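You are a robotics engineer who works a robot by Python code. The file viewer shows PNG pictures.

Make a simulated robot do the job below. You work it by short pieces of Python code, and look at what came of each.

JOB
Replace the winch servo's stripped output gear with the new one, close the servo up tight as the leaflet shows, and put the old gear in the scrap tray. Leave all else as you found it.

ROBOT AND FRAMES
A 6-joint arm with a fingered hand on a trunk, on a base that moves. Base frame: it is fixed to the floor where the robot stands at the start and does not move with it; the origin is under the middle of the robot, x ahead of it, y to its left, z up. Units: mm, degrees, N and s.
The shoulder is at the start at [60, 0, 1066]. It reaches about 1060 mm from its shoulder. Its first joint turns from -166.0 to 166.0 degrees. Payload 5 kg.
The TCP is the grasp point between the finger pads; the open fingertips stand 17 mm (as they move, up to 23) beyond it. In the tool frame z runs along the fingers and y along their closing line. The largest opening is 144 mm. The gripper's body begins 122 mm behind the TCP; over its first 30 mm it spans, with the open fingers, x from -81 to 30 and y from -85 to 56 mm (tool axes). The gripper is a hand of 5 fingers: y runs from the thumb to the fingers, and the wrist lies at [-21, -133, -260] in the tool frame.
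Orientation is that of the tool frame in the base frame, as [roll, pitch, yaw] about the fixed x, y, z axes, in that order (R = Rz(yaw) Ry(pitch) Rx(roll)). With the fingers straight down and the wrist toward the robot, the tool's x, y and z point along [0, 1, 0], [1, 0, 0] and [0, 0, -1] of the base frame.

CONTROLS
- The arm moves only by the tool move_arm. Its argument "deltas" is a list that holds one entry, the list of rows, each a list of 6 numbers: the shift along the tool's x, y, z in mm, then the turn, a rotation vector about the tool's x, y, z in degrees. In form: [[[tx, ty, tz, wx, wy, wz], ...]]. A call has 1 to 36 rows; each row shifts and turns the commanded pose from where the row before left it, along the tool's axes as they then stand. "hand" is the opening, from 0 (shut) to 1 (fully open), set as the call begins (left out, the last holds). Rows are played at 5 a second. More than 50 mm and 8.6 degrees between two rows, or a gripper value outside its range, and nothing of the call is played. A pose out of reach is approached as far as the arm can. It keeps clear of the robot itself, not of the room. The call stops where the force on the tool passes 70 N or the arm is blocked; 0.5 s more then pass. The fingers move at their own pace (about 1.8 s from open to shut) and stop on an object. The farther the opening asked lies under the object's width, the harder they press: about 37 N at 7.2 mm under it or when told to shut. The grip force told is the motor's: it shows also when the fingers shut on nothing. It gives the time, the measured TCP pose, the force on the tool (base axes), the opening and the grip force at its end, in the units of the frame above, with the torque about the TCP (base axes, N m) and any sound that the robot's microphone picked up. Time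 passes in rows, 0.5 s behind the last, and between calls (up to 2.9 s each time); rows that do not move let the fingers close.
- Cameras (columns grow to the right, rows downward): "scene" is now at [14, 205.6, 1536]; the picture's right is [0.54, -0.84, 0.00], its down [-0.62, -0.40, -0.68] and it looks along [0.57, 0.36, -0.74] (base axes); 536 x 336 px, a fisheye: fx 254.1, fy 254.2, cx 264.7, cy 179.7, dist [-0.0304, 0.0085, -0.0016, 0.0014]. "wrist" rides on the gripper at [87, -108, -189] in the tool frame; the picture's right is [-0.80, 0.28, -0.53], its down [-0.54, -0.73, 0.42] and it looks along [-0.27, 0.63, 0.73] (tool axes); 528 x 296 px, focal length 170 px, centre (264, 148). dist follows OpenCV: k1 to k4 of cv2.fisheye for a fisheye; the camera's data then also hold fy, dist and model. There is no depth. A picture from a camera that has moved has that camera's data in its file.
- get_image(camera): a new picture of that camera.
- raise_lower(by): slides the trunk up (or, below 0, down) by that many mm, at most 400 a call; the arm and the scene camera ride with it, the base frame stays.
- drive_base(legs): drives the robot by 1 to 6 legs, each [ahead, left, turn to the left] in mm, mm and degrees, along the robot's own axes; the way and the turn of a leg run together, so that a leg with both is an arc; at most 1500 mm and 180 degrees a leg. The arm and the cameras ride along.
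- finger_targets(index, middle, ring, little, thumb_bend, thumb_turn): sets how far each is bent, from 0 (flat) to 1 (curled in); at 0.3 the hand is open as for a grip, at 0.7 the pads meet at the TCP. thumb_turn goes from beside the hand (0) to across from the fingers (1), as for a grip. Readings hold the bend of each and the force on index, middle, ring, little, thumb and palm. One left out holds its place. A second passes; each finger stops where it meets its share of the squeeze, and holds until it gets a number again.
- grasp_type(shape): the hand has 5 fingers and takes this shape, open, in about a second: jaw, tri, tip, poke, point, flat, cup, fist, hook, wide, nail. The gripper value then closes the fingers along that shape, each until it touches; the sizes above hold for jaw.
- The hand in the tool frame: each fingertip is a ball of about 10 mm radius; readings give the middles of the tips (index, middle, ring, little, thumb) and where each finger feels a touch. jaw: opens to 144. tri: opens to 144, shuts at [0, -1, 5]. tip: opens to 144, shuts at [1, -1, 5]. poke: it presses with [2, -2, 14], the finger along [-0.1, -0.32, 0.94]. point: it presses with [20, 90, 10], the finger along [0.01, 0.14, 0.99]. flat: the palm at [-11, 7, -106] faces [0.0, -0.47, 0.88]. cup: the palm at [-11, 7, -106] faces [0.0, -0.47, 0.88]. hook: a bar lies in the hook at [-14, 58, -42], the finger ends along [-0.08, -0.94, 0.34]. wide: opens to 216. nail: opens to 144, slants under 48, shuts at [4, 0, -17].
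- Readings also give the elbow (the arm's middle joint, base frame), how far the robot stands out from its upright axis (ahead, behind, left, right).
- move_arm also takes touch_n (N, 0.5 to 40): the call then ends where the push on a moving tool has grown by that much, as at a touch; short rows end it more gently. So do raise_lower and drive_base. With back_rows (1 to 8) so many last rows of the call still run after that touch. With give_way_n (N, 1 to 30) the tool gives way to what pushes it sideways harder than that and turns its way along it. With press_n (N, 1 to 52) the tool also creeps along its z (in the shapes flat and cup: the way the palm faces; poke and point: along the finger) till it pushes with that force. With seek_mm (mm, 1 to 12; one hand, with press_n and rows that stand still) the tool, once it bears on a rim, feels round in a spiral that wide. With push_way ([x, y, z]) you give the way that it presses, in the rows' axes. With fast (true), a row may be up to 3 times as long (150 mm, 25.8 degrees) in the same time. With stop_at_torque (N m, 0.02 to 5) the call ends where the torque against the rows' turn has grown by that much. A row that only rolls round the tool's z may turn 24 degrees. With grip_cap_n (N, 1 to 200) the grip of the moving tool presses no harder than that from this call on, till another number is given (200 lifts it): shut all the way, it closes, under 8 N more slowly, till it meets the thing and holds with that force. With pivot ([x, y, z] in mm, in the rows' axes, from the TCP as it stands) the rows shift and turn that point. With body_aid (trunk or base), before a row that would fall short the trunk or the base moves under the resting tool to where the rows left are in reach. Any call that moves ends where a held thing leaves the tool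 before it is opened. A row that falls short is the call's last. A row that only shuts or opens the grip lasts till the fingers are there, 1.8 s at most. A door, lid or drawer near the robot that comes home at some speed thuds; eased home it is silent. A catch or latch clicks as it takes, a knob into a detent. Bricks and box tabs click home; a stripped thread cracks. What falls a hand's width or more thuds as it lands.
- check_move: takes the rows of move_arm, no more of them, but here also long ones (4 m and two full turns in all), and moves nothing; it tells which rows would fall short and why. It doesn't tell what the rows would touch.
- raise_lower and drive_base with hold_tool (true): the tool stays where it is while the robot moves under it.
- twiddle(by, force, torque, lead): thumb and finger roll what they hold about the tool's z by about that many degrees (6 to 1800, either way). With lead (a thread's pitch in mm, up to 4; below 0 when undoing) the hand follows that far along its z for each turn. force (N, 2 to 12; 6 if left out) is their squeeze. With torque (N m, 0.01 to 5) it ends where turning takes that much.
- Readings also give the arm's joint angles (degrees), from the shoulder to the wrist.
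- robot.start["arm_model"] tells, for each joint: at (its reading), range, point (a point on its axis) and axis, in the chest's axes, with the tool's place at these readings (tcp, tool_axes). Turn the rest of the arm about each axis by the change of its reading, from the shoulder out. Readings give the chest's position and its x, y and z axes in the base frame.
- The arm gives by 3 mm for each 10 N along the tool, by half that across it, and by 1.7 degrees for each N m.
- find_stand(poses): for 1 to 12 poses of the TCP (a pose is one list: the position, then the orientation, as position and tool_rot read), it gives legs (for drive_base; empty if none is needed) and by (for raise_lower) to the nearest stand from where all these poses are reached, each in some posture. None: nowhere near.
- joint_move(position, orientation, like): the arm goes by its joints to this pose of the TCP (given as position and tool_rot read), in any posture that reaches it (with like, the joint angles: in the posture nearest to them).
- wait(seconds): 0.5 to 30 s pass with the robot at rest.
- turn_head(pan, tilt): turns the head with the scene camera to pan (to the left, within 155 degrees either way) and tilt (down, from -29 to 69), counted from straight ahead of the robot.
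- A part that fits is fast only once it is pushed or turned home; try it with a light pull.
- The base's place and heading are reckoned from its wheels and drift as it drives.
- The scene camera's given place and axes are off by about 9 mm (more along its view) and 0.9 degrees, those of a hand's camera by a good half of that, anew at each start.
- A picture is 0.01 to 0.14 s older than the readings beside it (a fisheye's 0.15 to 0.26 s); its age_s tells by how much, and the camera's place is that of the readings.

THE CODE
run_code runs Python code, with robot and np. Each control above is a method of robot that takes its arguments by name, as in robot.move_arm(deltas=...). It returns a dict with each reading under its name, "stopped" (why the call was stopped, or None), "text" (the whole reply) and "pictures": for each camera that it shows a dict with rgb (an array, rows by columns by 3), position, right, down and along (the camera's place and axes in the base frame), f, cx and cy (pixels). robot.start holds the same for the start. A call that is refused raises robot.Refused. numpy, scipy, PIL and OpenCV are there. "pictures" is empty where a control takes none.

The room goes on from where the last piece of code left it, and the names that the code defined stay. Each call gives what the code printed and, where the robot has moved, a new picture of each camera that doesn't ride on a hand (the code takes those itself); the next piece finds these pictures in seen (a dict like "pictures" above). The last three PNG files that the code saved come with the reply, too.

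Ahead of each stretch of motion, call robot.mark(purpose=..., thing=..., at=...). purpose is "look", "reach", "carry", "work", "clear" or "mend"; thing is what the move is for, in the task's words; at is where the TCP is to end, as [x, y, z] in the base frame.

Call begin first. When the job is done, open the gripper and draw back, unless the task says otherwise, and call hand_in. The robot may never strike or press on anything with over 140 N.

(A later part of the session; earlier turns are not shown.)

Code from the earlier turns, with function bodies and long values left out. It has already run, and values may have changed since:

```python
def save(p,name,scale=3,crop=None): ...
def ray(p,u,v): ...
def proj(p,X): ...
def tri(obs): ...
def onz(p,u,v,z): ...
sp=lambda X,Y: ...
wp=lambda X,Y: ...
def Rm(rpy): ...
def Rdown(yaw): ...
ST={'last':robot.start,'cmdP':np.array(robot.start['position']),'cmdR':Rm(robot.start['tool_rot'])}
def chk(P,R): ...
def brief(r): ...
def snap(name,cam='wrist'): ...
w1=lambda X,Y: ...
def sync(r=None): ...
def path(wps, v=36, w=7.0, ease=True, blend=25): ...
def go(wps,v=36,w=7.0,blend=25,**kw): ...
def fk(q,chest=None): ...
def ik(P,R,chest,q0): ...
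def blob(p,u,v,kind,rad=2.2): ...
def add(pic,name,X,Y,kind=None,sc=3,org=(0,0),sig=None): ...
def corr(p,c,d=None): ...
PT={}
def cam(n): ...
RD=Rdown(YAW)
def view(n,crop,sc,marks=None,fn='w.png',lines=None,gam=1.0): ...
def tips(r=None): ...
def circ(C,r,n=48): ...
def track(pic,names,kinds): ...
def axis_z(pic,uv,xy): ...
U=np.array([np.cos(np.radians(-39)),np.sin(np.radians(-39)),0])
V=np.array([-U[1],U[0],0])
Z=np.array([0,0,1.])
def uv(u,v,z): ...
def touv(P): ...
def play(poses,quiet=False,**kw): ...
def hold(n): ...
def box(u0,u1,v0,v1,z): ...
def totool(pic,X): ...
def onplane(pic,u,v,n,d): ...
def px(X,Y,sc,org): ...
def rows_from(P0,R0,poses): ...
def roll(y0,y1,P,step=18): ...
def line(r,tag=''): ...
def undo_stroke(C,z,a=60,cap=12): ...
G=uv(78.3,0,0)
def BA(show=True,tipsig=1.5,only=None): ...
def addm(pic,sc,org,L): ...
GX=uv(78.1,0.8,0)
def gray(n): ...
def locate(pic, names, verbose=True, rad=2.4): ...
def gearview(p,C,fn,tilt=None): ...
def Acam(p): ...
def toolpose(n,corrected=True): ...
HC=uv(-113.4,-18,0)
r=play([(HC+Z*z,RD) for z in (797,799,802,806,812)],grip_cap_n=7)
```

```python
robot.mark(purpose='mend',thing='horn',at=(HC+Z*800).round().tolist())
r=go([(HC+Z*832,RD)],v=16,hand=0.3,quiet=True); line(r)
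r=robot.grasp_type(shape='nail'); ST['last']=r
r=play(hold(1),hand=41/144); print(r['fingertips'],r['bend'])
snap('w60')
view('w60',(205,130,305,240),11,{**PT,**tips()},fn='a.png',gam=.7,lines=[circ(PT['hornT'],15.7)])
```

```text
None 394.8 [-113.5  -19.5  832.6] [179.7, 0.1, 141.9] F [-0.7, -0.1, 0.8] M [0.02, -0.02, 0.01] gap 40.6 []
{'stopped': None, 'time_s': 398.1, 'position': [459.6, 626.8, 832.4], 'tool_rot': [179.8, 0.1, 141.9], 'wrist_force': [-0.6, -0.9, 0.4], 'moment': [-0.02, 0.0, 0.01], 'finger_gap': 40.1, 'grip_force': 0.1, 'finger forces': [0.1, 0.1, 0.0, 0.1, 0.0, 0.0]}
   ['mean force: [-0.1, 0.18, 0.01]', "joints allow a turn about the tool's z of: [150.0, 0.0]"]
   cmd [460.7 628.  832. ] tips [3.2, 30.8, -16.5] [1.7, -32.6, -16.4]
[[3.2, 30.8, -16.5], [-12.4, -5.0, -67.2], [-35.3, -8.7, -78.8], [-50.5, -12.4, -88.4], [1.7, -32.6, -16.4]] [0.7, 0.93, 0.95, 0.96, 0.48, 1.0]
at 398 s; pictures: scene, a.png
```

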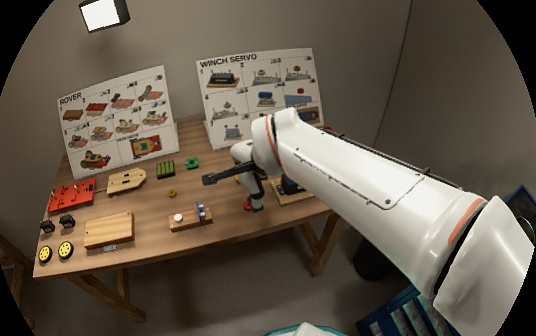

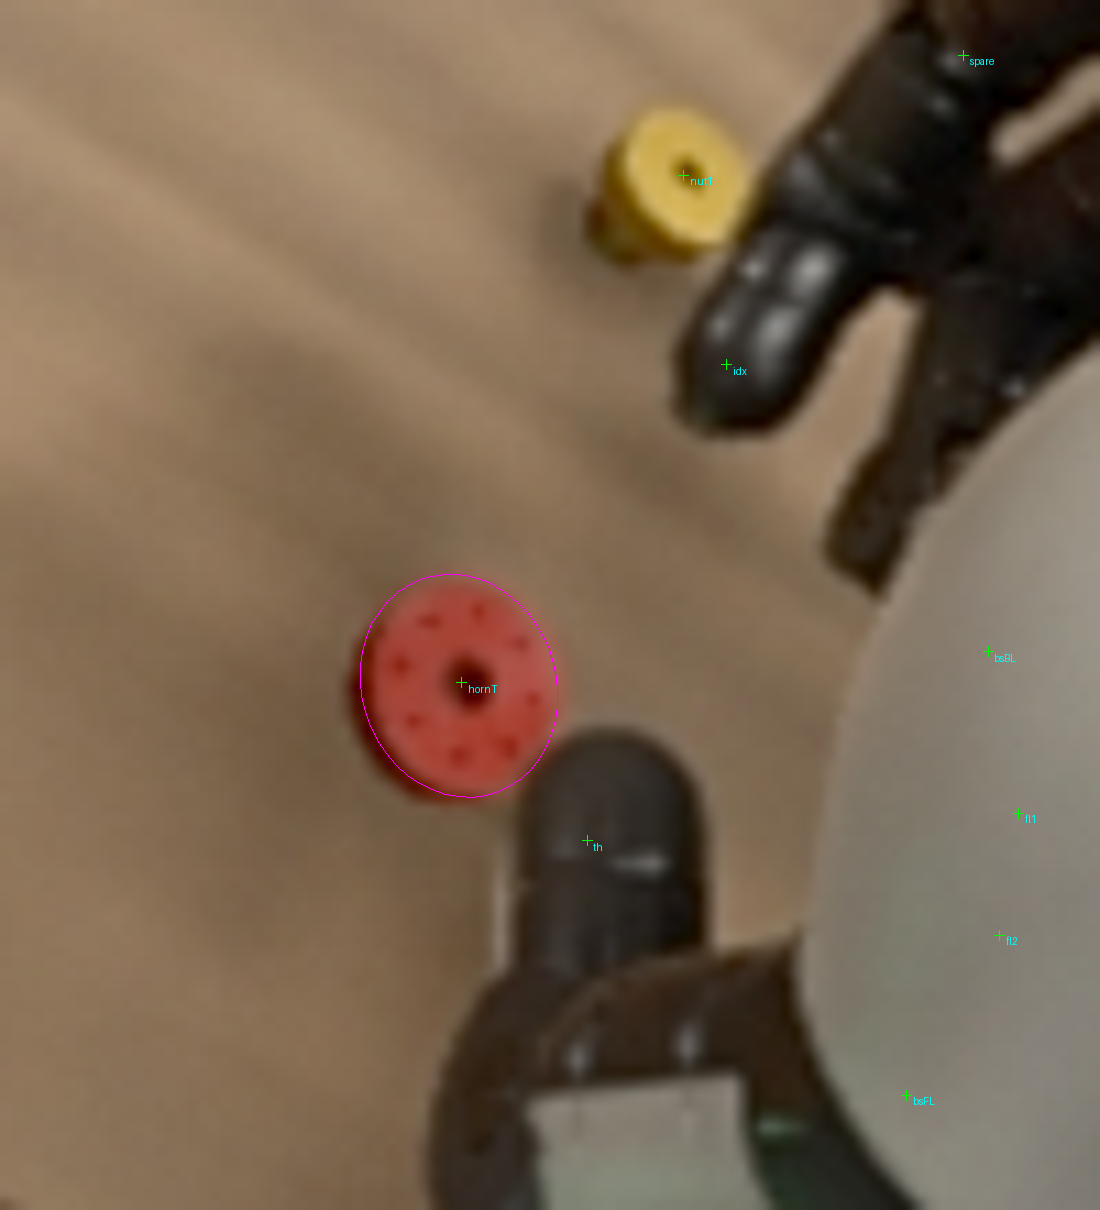

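```python
HC=uv(-111,-18,0)
r=play([(HC+Z*z,RD) for z in (826,816,806,796,789,784,781,779,777.5,776,774.5,773,771.5,770)],touch_n=2.5); print(r['fingertips'])
snap('w61')
view('w61',(215,120,315,230),11,{**PT,**tips()},fn='a.png',gam=.7,lines=[circ(PT['hornT'],15.7)])
```

```text
{'stopped': "stopped in row 13: the force on the tool changed by as much as was asked; the commanded pose now lies on the row's line, as far along as the tool got", 'time_s': 402.0, 'position': [462.0, 626.3, 775.5], 'tool_rot': [179.7, 0.1, 141.9], 'wrist_force': [0.1, 0.5, 1.1], 'moment': [0.03, 0.0, -0.04], 'finger_gap': 41.0, 'grip_force': 0.1, 'finger forces': [0.2, 0.1, 0.0, 0.0, 0.0, 0.0]}
   ["joints allow a turn about the tool's z of: [0.0, 0.0]", "stopped in row 13: the force on the tool changed by as much as was asked; the commanded pose now lies on the row's line, as far along as the tool got"]
   cmd [462.6 626.5 775.5] tips [2.1, 31.2, -16.5] [2.4, -31.5, -17.8]
[[2.1, 31.2, -16.5], [-12.4, -5.0, -67.2], [-35.3, -8.7, -78.8], [-50.5, -12.4, -88.4], [2.4, -31.5, -17.8]]
at 402 s; pictures: scene, a.png
```

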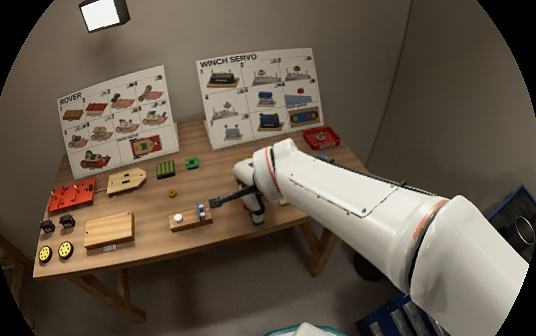

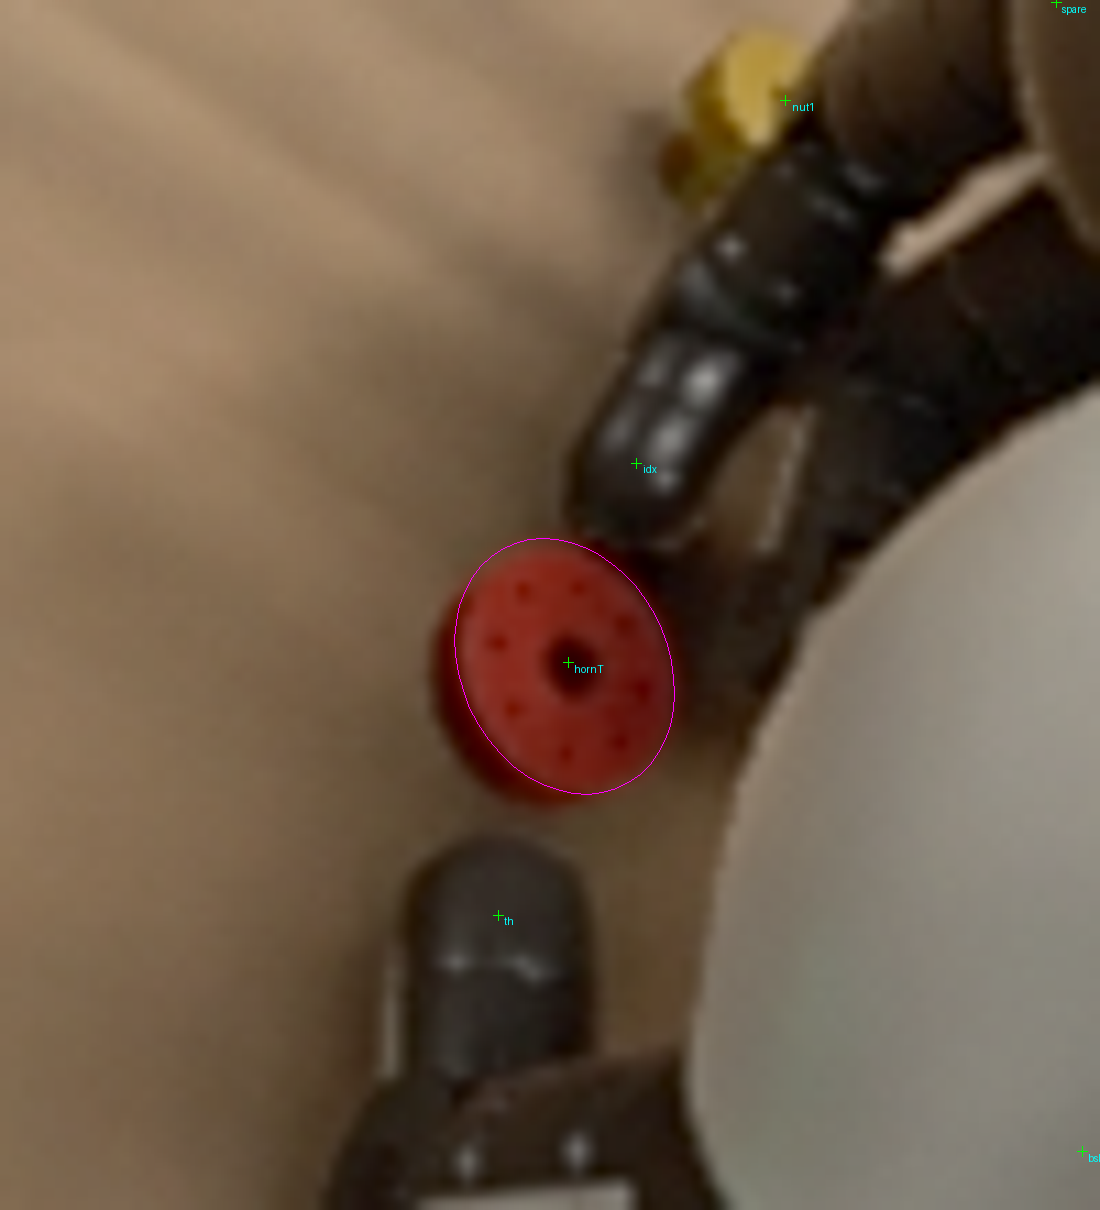

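```python
r=play(hold(8),hand=0,grip_cap_n=5,press_n=3); print(r['fingertips'])
snap('w62')
view('w62',(215,120,315,230),11,{**PT,**tips()},fn='a.png',gam=.7,lines=[circ(PT['hornT'],15.7)])
```

```text
{'stopped': None, 'time_s': 404.6, 'position': [460.9, 625.9, 774.9], 'tool_rot': [179.7, 0.1, 141.9], 'wrist_force': [-0.2, 0.8, 3.4], 'moment': [0.0, 0.02, -0.01], 'finger_gap': 22.9, 'grip_force': 4.7, 'finger forces': [6.0, 0.1, 0.0, 0.0, 4.8, 0.0]}
   ['mean force: [0.15, 0.46, 2.58]', 'touch: [[4.9, 13.5, -12.9], -, -, -, [2.6, -16.7, -14.8]]', "joints allow a turn about the tool's z of: [0.0, 0.0]"]
   cmd [460.9 625.9 774.9] tips [4.1, 20.0, -15.9] [2.9, -25.2, -17.7]
[[4.1, 20.0, -15.9], [-13.2, -4.2, -80.5], [-35.7, -6.8, -90.0], [-51.6, -9.3, -98.3], [2.9, -25.2, -17.7]]
at 405 s; pictures: scene, a.png
```

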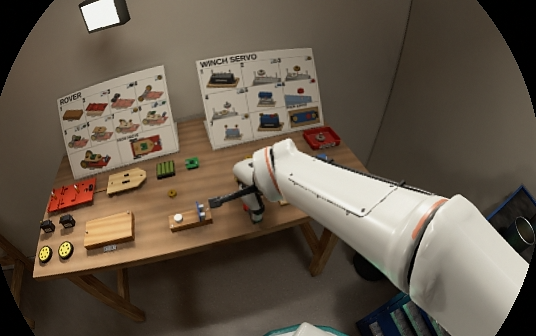

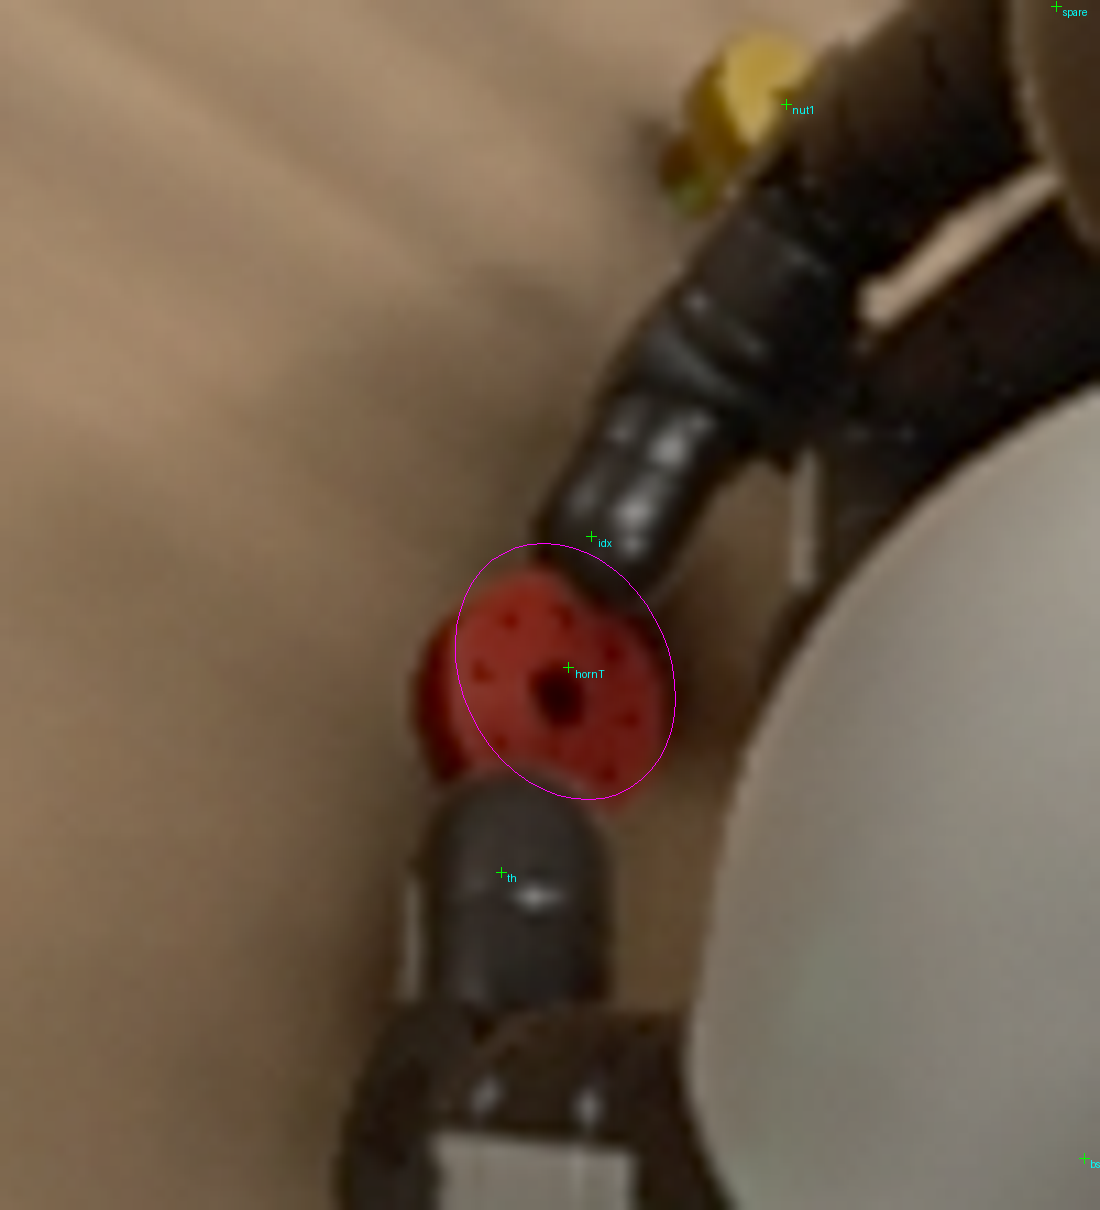

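```python
ST['cmdP']=HC+Z*774.3; ST['cmdR']=RD
robot.mark(purpose='carry',thing='horn',at=(G+Z*866).round().tolist())
r=play([(HC+Z*z,RD) for z in (782,790,796)]); print(r['fingertips'])
snap('w63')
view('w63',(215,120,315,230),11,{**tips()},fn='a.png',gam=.7)
```

```text
{'stopped': None, 'time_s': 405.7, 'position': [462.3, 626.0, 795.6], 'tool_rot': [179.7, 0.1, 141.9], 'wrist_force': [-0.4, -1.1, 0.4], 'moment': [0.01, -0.01, 0.0], 'finger_gap': 22.5, 'grip_force': 5.1, 'finger forces': [3.8, 0.0, 0.0, 0.1, 3.6, 0.0]}
   ['touch: [[2.9, 12.2, -14.0], -, -, -, [2.9, -16.8, -14.7]]', "joints allow a turn about the tool's z of: [0.0, 0.0]"]
   cmd [462.6 626.5 796. ] tips [4.1, 20.0, -15.9] [2.9, -25.2, -17.7]
[[4.1, 20.0, -15.9], [-13.2, -4.2, -80.5], [-35.7, -6.8, -90.0], [-51.6, -9.3, -98.3], [2.9, -25.2, -17.7]]
at 406 s; pictures: scene, a.png
```

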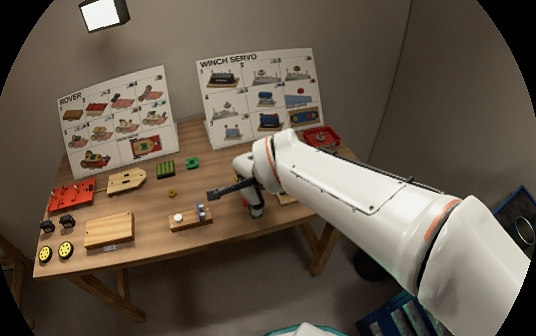

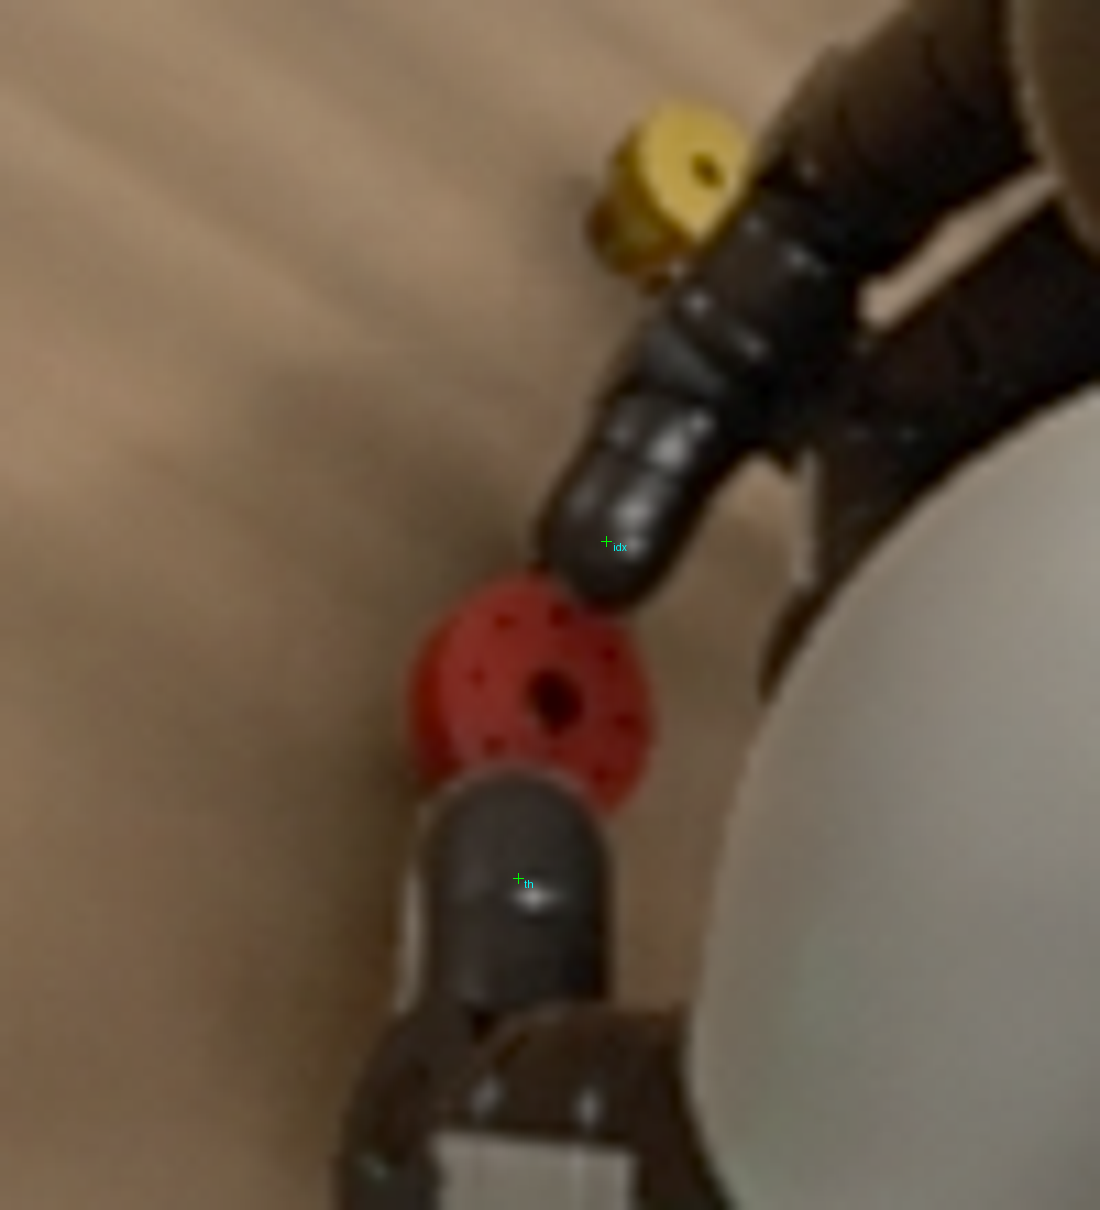

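```python
def intool(n,u,v,z):
    T,R=toolpose(n); return R.T@(onplane(n,u,v,R[:,2],R[:,2]@T+z)-T)
print(intool('w62',*px(557,696,11,(215,120)),-14.9),intool('w63',*px(553,700,11,(215,120)),-14.0))
h=intool('w63',*px(553,700,11,(215,120)),-14.0)
HG=uv(78.05+h[0]+.4,0.8-h[1],0)
r=go([(HC+Z*860,RD),(uv(-85,-12,902),RD),(uv(60,2,903),RD),(HG+Z*897,RD),(HG+Z*884,RD)],v=28,blend=15); print(r['fingertips'])
snap('w64'); FH=['bsBL','bsFL','fl1','fl2','bsFR','nut1','nut2','studL']
locate('w64',FH); print(touv(toolpose('w64')[0]))
view('w64',(215,135,305,230),12,{k:PT[k] for k in ['horn','studR','bsFR']},fn='a.png',gam=.7,lines=[circ(GX+Z*(toolpose('w64')[0][2]+14),15.7)])
```

```text
[  2.25628772  -1.88645661 -14.9       ] [  2.16541859  -2.10026447 -14.        ]
{'stopped': None, 'time_s': 408.5, 'position': [622.6, 521.9, 882.8], 'tool_rot': [-179.9, -0.3, 141.7], 'wrist_force': [-0.3, 0.3, 0.1], 'moment': [0.01, 0.01, 0.0], 'finger_gap': 22.5, 'grip_force': 4.8, 'finger forces': [3.8, 0.1, 0.1, 0.0, 3.5, 0.0]}
   ['touch: [[3.4, 12.2, -13.9], -, -, -, [3.6, -17.0, -13.8]]', "joints allow a turn about the tool's z of: [140.0, -100.0]"]
   cmd [624.7 522.1 884. ] tips [4.1, 20.0, -15.9] [2.9, -25.2, -17.7]
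[[4.1, 20.0, -15.9], [-13.2, -4.2, -80.5], [-35.7, -6.8, -90.0], [-51.6, -9.3, -98.3], [2.9, -25.2, -17.7]]
w64 read [ 79.1   1.4 882.8] vis [ 79.1   3.6 881.3] res {'bsBL': 0.1, 'bsFL': 0.6, 'fl1': 0.1, 'fl2': 0.1, 'bsFR': 2.6, 'nut1': 0.1, 'nut2': 1.3, 'studL': 0.4}
[ 78.6   2.9 881.1]
at 408 s; pictures: scene, a.png
```

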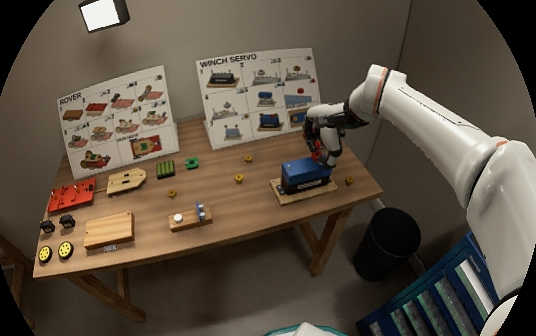

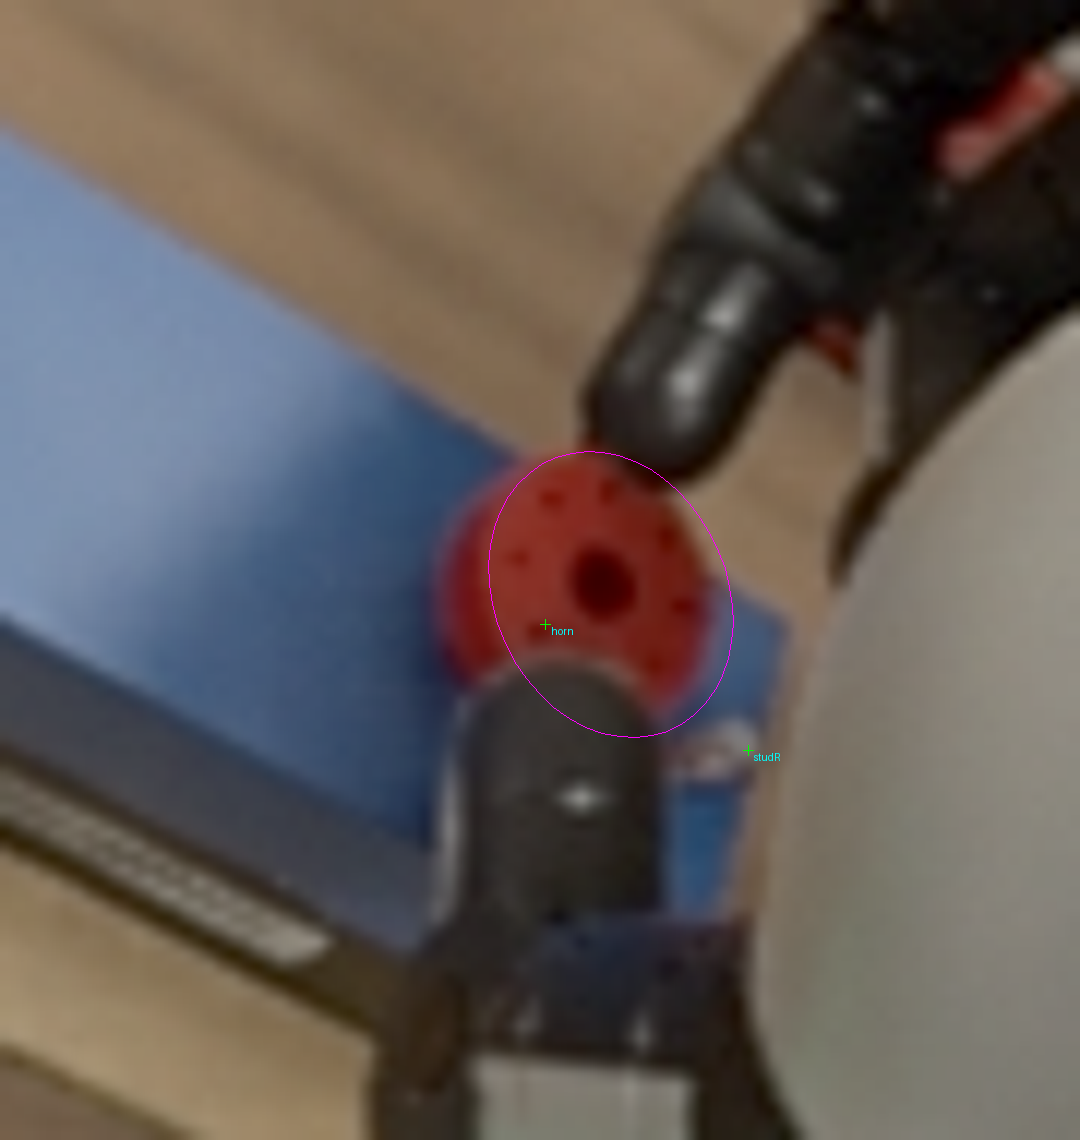

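```python
FH=['bsBL','bsFL','fl1','fl2','nut1','studL','spare']
for n in ['w64']:
    locate(n,FH); T,R=toolpose(n); print(touv(T),touv(T+R@h))
snap('w65'); locate('w65',FH); T,R=toolpose('w65'); print(touv(T),touv(T+R@h),touv(ST['cmdP']))
view('w65',(165,100,305,230),9,{k:PT[k] for k in FH+['horn','studR']},fn='a.png',gam=.7,lines=[circ(GX+Z*(T[2]+14),15.7)])
```

```text
w64 read [ 79.1   1.4 882.8] vis [ 79.2   2.3 882.9] res {'bsBL': 0.1, 'bsFL': 0.3, 'fl1': 0.3, 'fl2': 0.4, 'nut1': 0.1, 'studL': 0.2, 'spare': 0.1}
[ 78.8   1.6 882.8] [ 76.7  -0.5 896.8]
w65 read [ 79.1   1.4 882.8] vis [ 79.2   2.3 883. ] res {'bsBL': 0.1, 'bsFL': 0.3, 'fl1': 0.3, 'fl2': 0.4, 'nut1': 0.1, 'studL': 0.2, 'spare': 0.1}
[ 78.8   1.6 882.8] [ 76.7  -0.5 896.8] [ 80.6   2.9 884. ]
at 408 s; pictures: a.png
```

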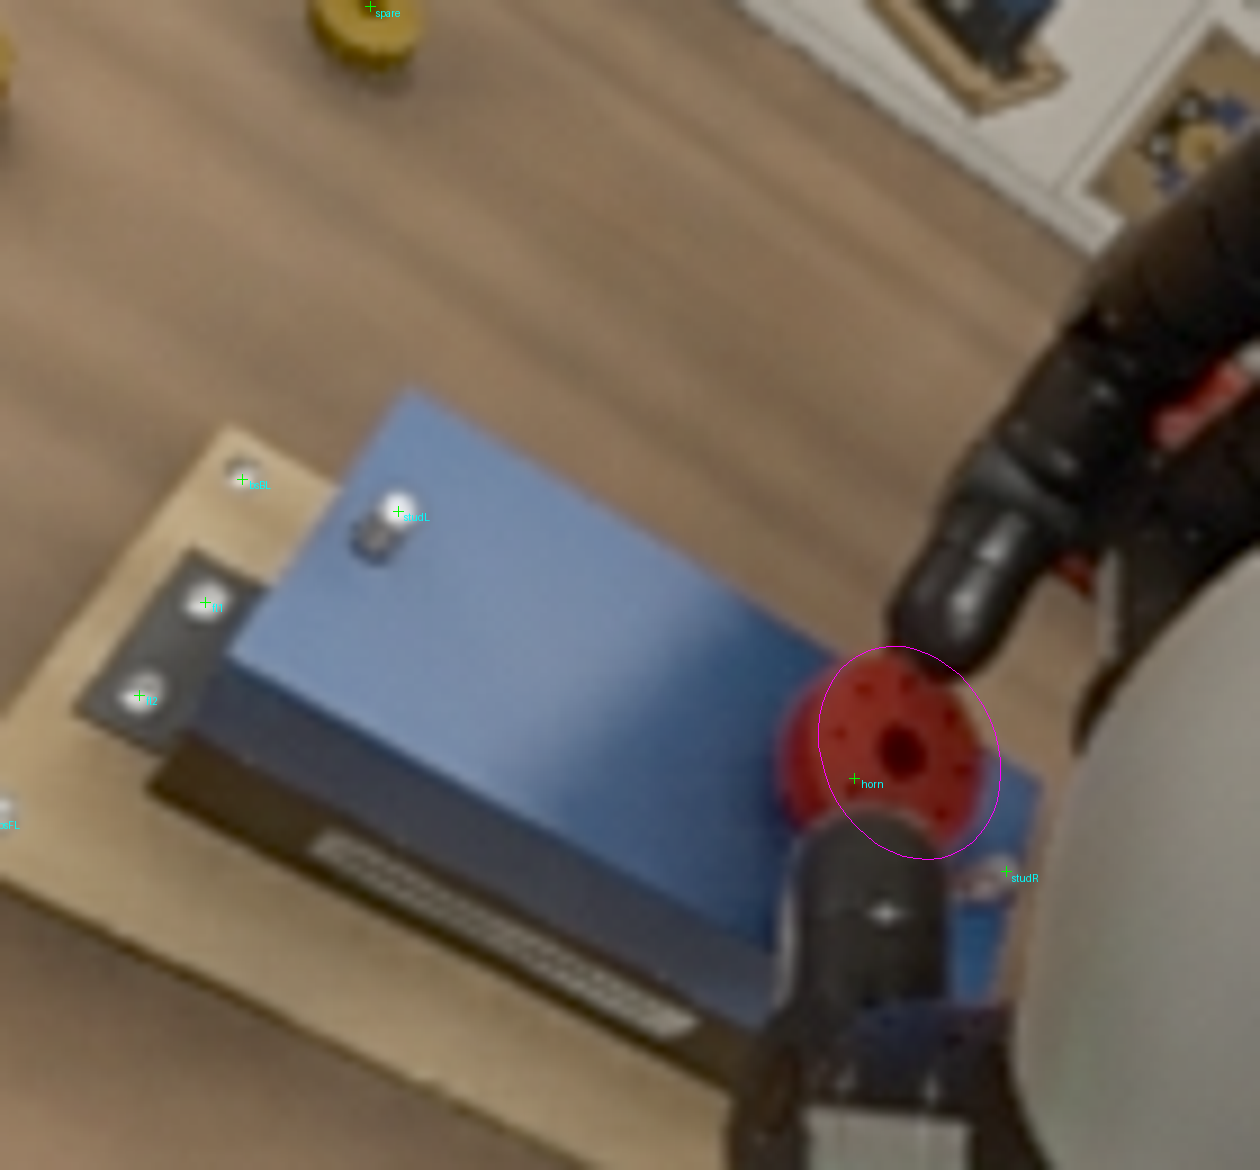

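```python
SR=PT['studR']*[1,1,0]; SL=PT['studL']*[1,1,0]
Ls=[circ(SR+Z*879.8,2.5),circ(SR+Z*870,3.3),circ(SL+Z*879.4,2.5),circ(SL+Z*870,3.3),box(-8,116,-24.5,25.5,870)]
view('w65',(255,175,290,210),30,{},fn='a.png',gam=.7,lines=Ls)
view('w29',(210,105,250,145),26,{},fn='b.png',gam=.7,lines=Ls)
view('w65',(185,138,225,178),26,{},fn='c.png',gam=.7,lines=Ls)
```

```text
at 408 s; pictures: a.png, b.png, c.png
```

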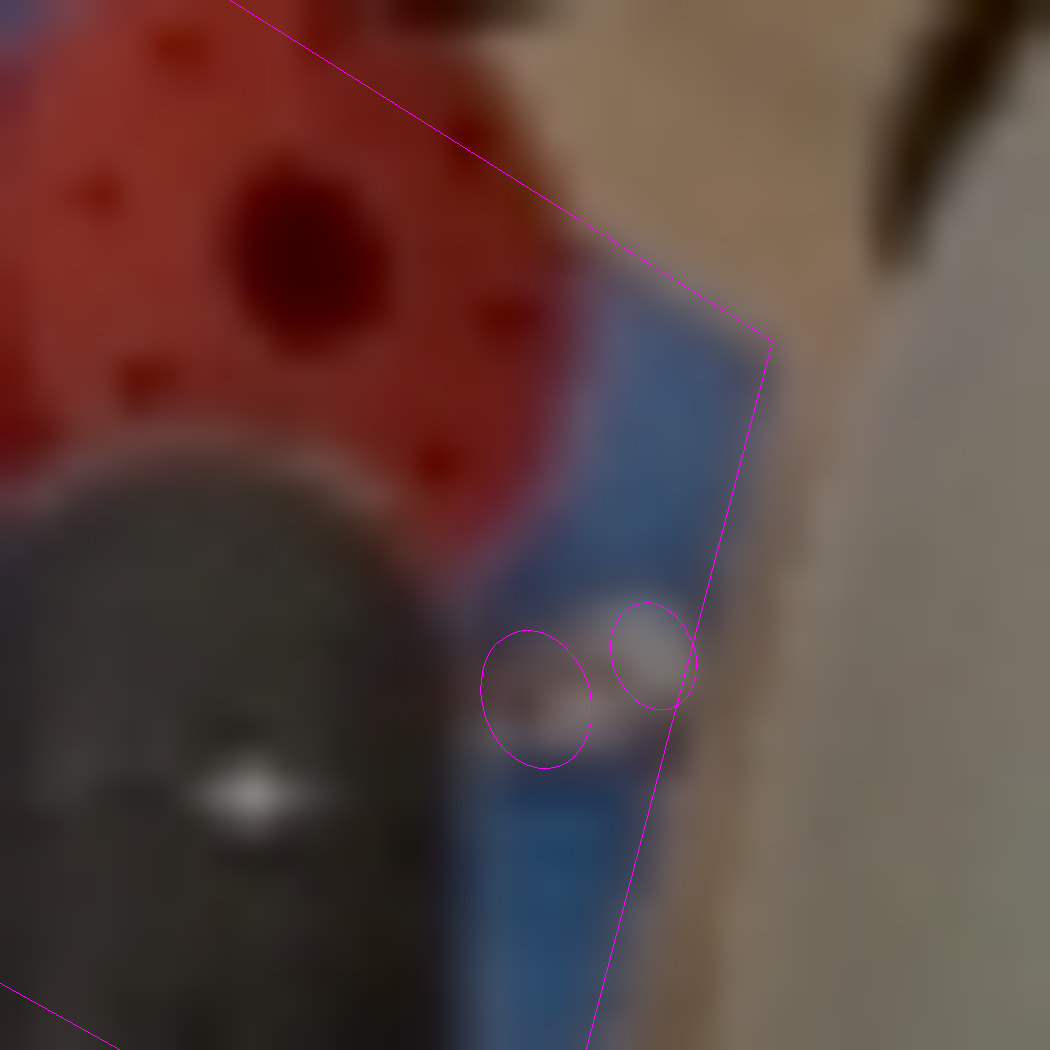

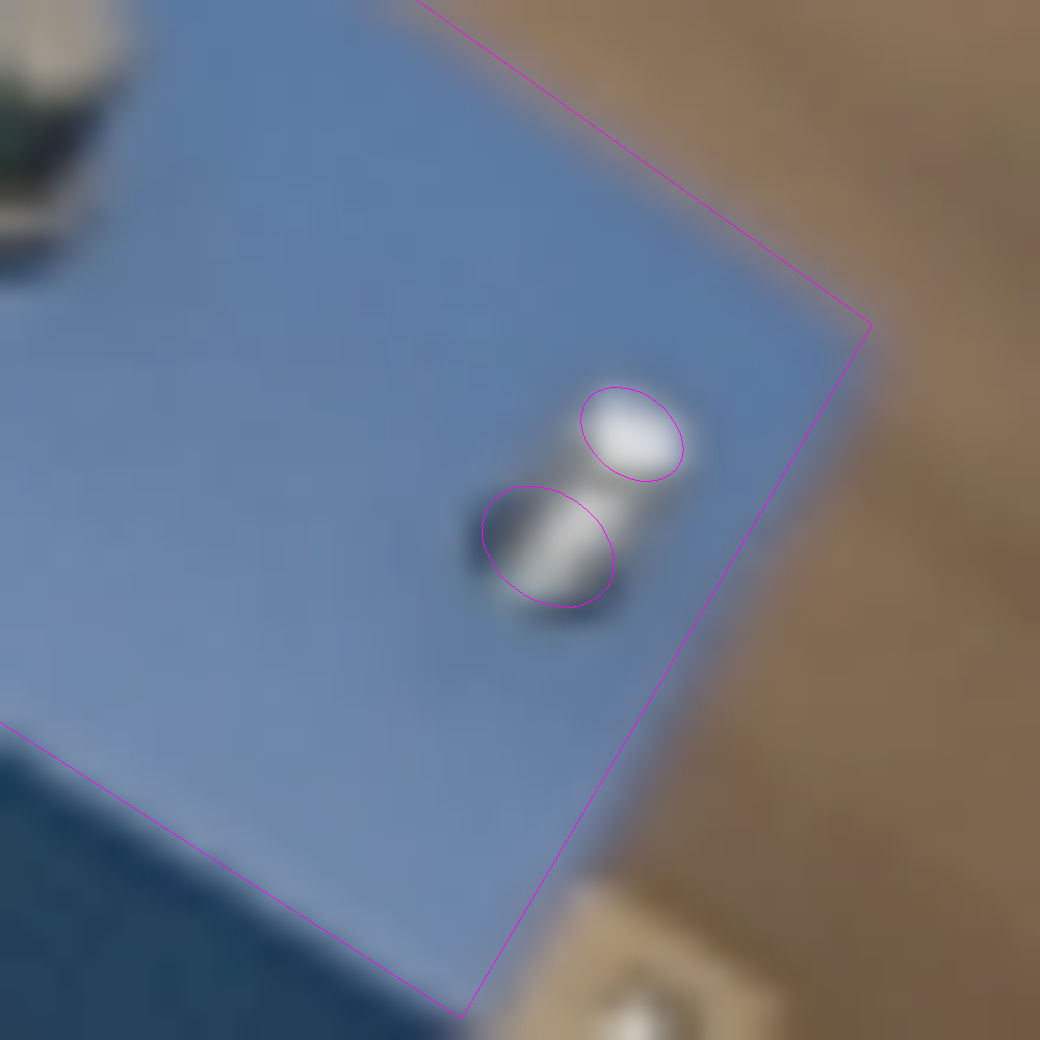

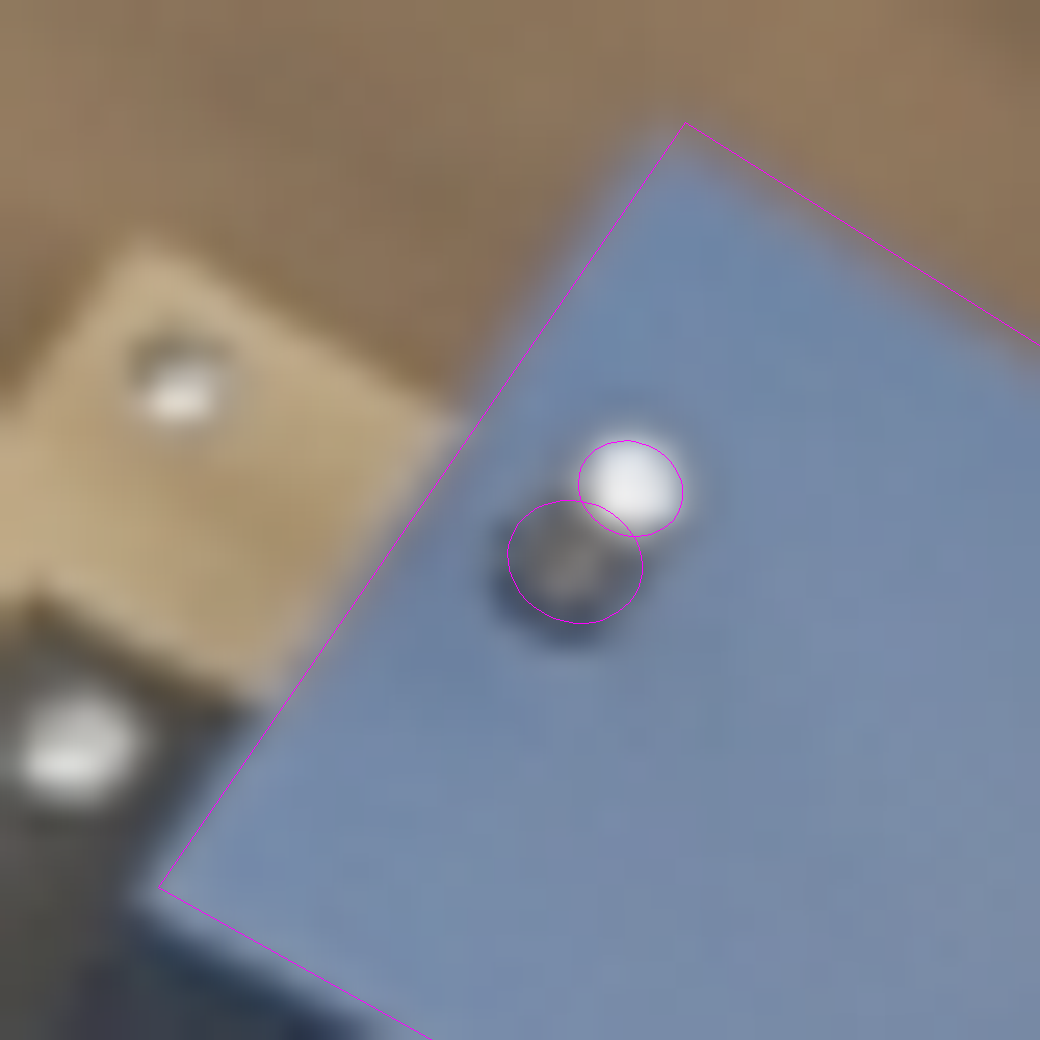

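```python
robot.mark(purpose='work',thing='horn',at=(G+Z*868).round().tolist())
HG=ST['cmdP']*[1,1,0]+1.1*U+1.2*V
r=play([(HG+Z*z,RD) for z in np.arange(882.8,865,-1.2)],touch_n=3); print(r['fingertips'])
snap('w66'); locate('w66',FH[:-1]); T,R=toolpose('w66'); print(touv(T),touv(T+R@h),touv(ST['cmdP']))
view('w66',(235,155,295,215),18,{},fn='a.png',gam=.7,lines=Ls+[circ(GX+Z*882,15.7)])
```

```text
{'stopped': "stopped in row 8: the force on the tool changed by as much as was asked; the commanded pose now lies on the row's line, as far along as the tool got", 'time_s': 410.5, 'position': [625.3, 522.0, 875.1], 'tool_rot': [-179.9, -0.2, 141.7], 'wrist_force': [-0.3, 0.0, -0.2], 'moment': [0.01, -0.02, -0.02], 'finger_gap': 22.1, 'grip_force': 4.6, 'finger forces': [4.1, 0.1, 0.0, 0.1, 3.6, 0.1]}
   ['touch: [[3.5, 12.1, -14.0], -, -, -, [3.4, -17.9, -13.1]]', "joints allow a turn about the tool's z of: [150.0, -100.0]", "stopped in row 8: the force on the tool changed by as much as was asked; the commanded pose now lies on the row's line, as far along as the tool got"]
   cmd [626.3 522.4 875.1] tips [4.1, 20.0, -15.9] [1.4, -24.5, -17.9]
[[4.1, 20.0, -15.9], [-13.2, -4.2, -80.5], [-35.7, -6.8, -90.0], [-51.6, -9.3, -98.3], [1.4, -24.5, -17.9]]
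w66 read [ 81.2   3.2 875.1] vis [ 80.9   4.2 875.3] res {'bsBL': 0.1, 'bsFL': 0.2, 'fl1': 0.3, 'fl2': 0.4, 'nut1': 0.1, 'studL': 0.2}
[ 80.9   3.6 875.5] [ 78.8   1.4 889.5] [ 81.7   4.1 875.1]
at 411 s; pictures: scene, a.png
```

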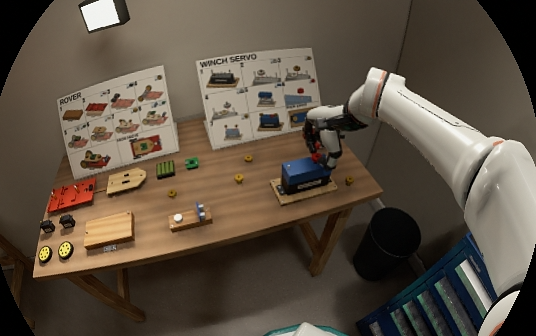

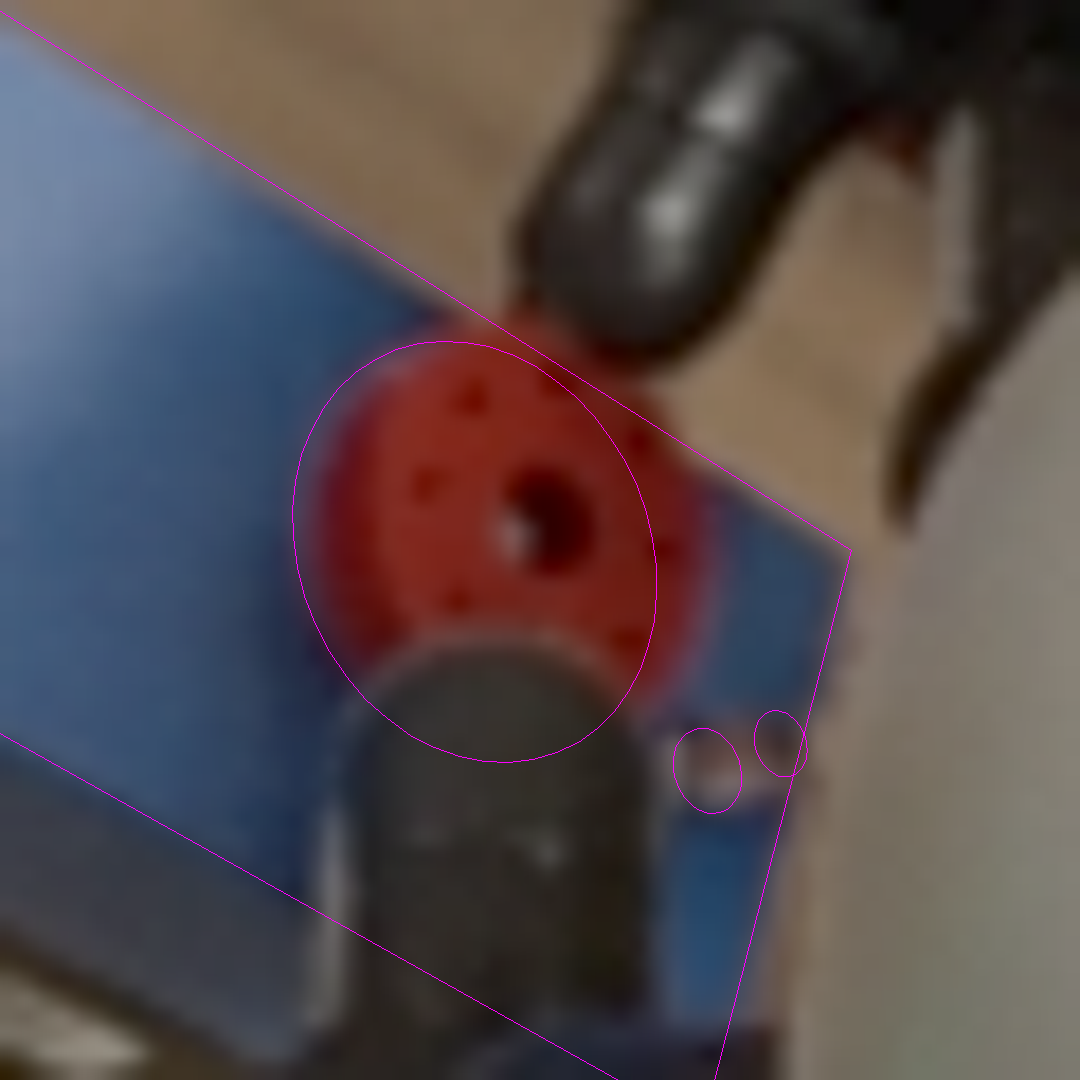

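```python
HG=HG-0.5*U-0.2*V
r=play([(HG+Z*z,RD) for z in np.arange(874.2,865,-1.0)],touch_n=6,grip_cap_n=7); print(r['fingertips'])
snap('w67'); locate('w67',FH[:-1]); T,R=toolpose('w67'); print(touv(T),touv(T+R@h),touv(ST['cmdP']))
view('w67',(235,155,295,215),18,{},fn='a.png',gam=.7,lines=Ls+[circ(GX+Z*882,15.7)])
```

```text
{'stopped': "stopped in row 10: the force on the tool changed by as much as was asked; the commanded pose now lies on the row's line, as far along as the tool got", 'time_s': 413.2, 'position': [624.7, 521.0, 869.9], 'tool_rot': [-179.9, -0.2, 141.7], 'wrist_force': [-0.2, -0.5, 0.8], 'moment': [-0.02, 0.02, -0.03], 'finger_gap': 21.4, 'grip_force': 6.8, 'finger forces': [5.5, 0.0, 0.0, 0.0, 7.6, 0.0]}
   ['touch: [[1.1, 11.9, -10.3], -, -, -, [0.4, -17.4, -7.8]]', "joints allow a turn about the tool's z of: [150.0, -100.0]", "stopped in row 10: the force on the tool changed by as much as was asked; the commanded pose now lies on the row's line, as far along as the tool got"]
   cmd [625.8 522.5 869.9] tips [4.0, 18.8, -15.8] [2.7, -24.9, -18.2]
[[4.0, 18.8, -15.8], [-12.9, -4.5, -83.4], [-36.1, -6.0, -92.0], [-52.2, -8.4, -99.6], [2.7, -24.9, -18.2]]
w67 read [ 81.3   2.  869.9] vis [ 81.4   2.1 869.9] res {'bsBL': 0.1, 'bsFL': 0.1, 'fl1': 0.2, 'fl2': 0.3, 'nut1': 0.3, 'studL': 0.4}
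[ 80.9   2.6 869.7] [ 78.8   0.5 883.7] [ 81.2   3.9 869.9]
at 413 s; pictures: scene, a.png
```

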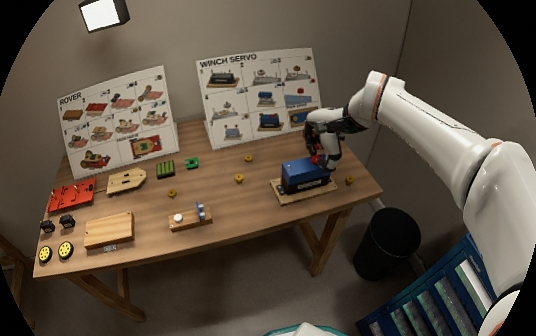

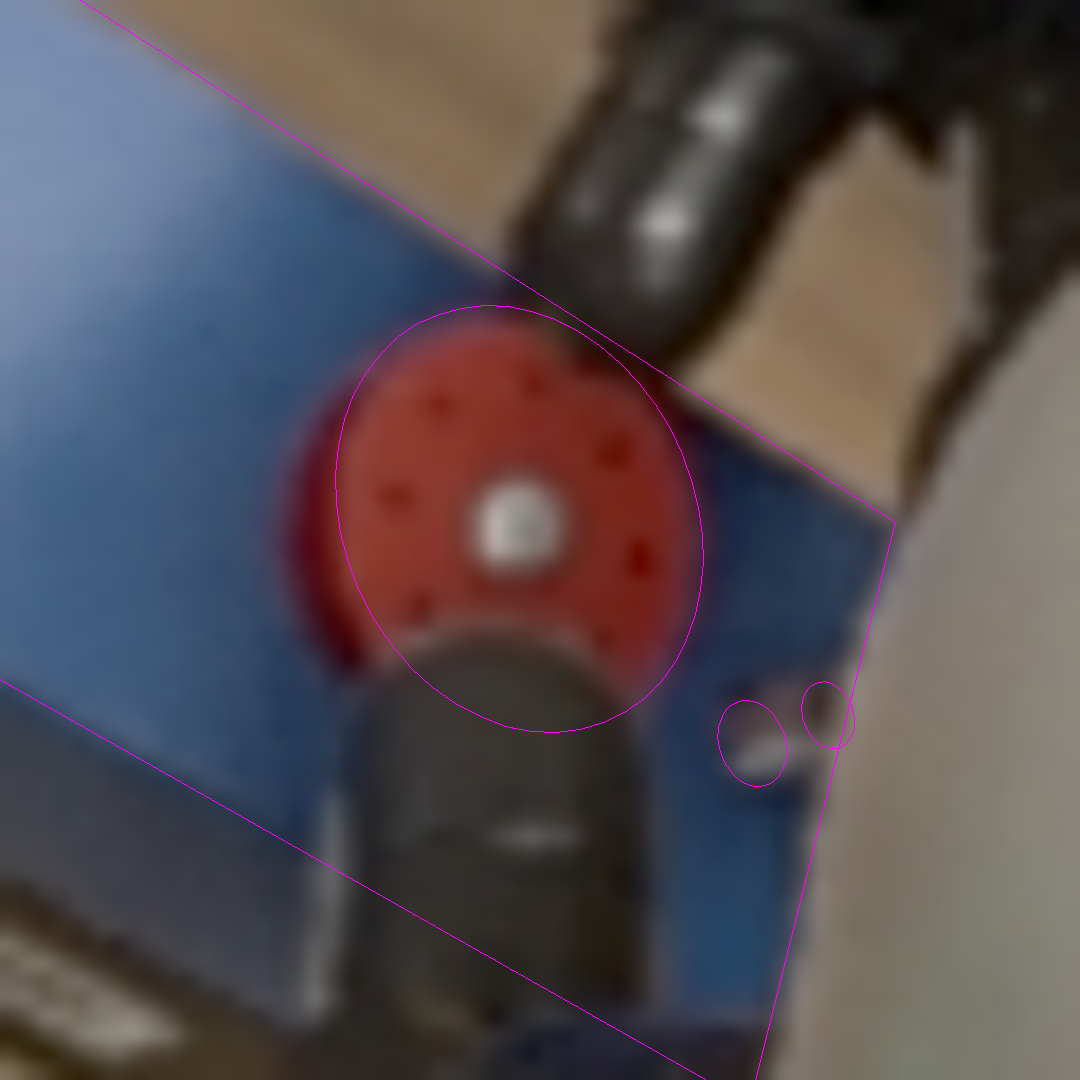

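```python
P=ST['cmdP'].copy()
r=play([(P-Z*z,RD) for z in (1,2,3,4,5,6,7,7,7)],touch_n=16,grip_cap_n=18); print(r['fingertips'])
snap('w68'); locate('w68',FH[:-1]); T,R=toolpose('w68'); print(touv(T),touv(ST['cmdP']))
view('w68',(235,155,295,215),18,{},fn='a.png',gam=.7,lines=Ls+[circ(GX+Z*882,15.7)])
locate('w14',['bsBL','bsFL','fl1','fl2','bsFR','studL','nut1']); locate('w13',['bsBL','bsFL','fl1','fl2','bsFR','studL','nut1'])
view('w14',(230,157,290,217),18,{},fn='b.png',gam=.7,lines=Ls+[circ(GX+Z*882,15.7)])
```

```text
{'stopped': None, 'time_s': 415.2, 'position': [623.8, 522.4, 869.7], 'tool_rot': [-180.0, -0.1, 141.8], 'wrist_force': [-0.7, -1.5, 11.7], 'moment': [-0.07, 0.09, 0.0], 'finger_gap': 21.4, 'grip_force': 18.4, 'finger forces': [18.6, 0.0, 0.1, 0.1, 22.8, 0.0]}
   ['mean force: [-0.73, -1.59, 12.88]', 'touch: [[1.4, 12.0, -9.0], -, -, -, [-0.1, -16.7, -9.1]]', "joints allow a turn about the tool's z of: [150.0, -100.0]"]
   cmd [625.8 522.5 862.9] tips [4.0, 18.8, -15.8] [3.0, -23.7, -17.3]
[[4.0, 18.8, -15.8], [-12.9, -4.5, -83.4], [-34.3, -5.7, -92.4], [-52.2, -8.4, -99.6], [3.0, -23.7, -17.3]]
w68 read [ 79.8   2.6 869.7] vis [ 79.2   3.1 869.3] res {'bsBL': 0.3, 'bsFL': 0.1, 'fl1': 0.3, 'fl2': 0.4, 'nut1': 0.2, 'studL': 0.2}
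[ 80.6   2.3 870. ] [ 81.2   3.9 862.9]
w14 read [ 78.2   1.8 884.2] vis [ 77.5   2.  884.4] res {'bsBL': 0.2, 'bsFL': 0.1, 'fl1': 0.3, 'fl2': 0.3, 'bsFR': 0.2, 'studL': 0.2, 'nut1': 0.1}
w13 read [ 77.4  -1.  915.9] vis [ 77.2  -1.7 916.2] res {'bsBL': 0.2, 'bsFL': 0.1, 'fl1': 0.3, 'fl2': 0.1, 'bsFR': 0.1, 'studL': 0.4, 'nut1': 0.2}
at 415 s; pictures: scene, a.png, b.png
```

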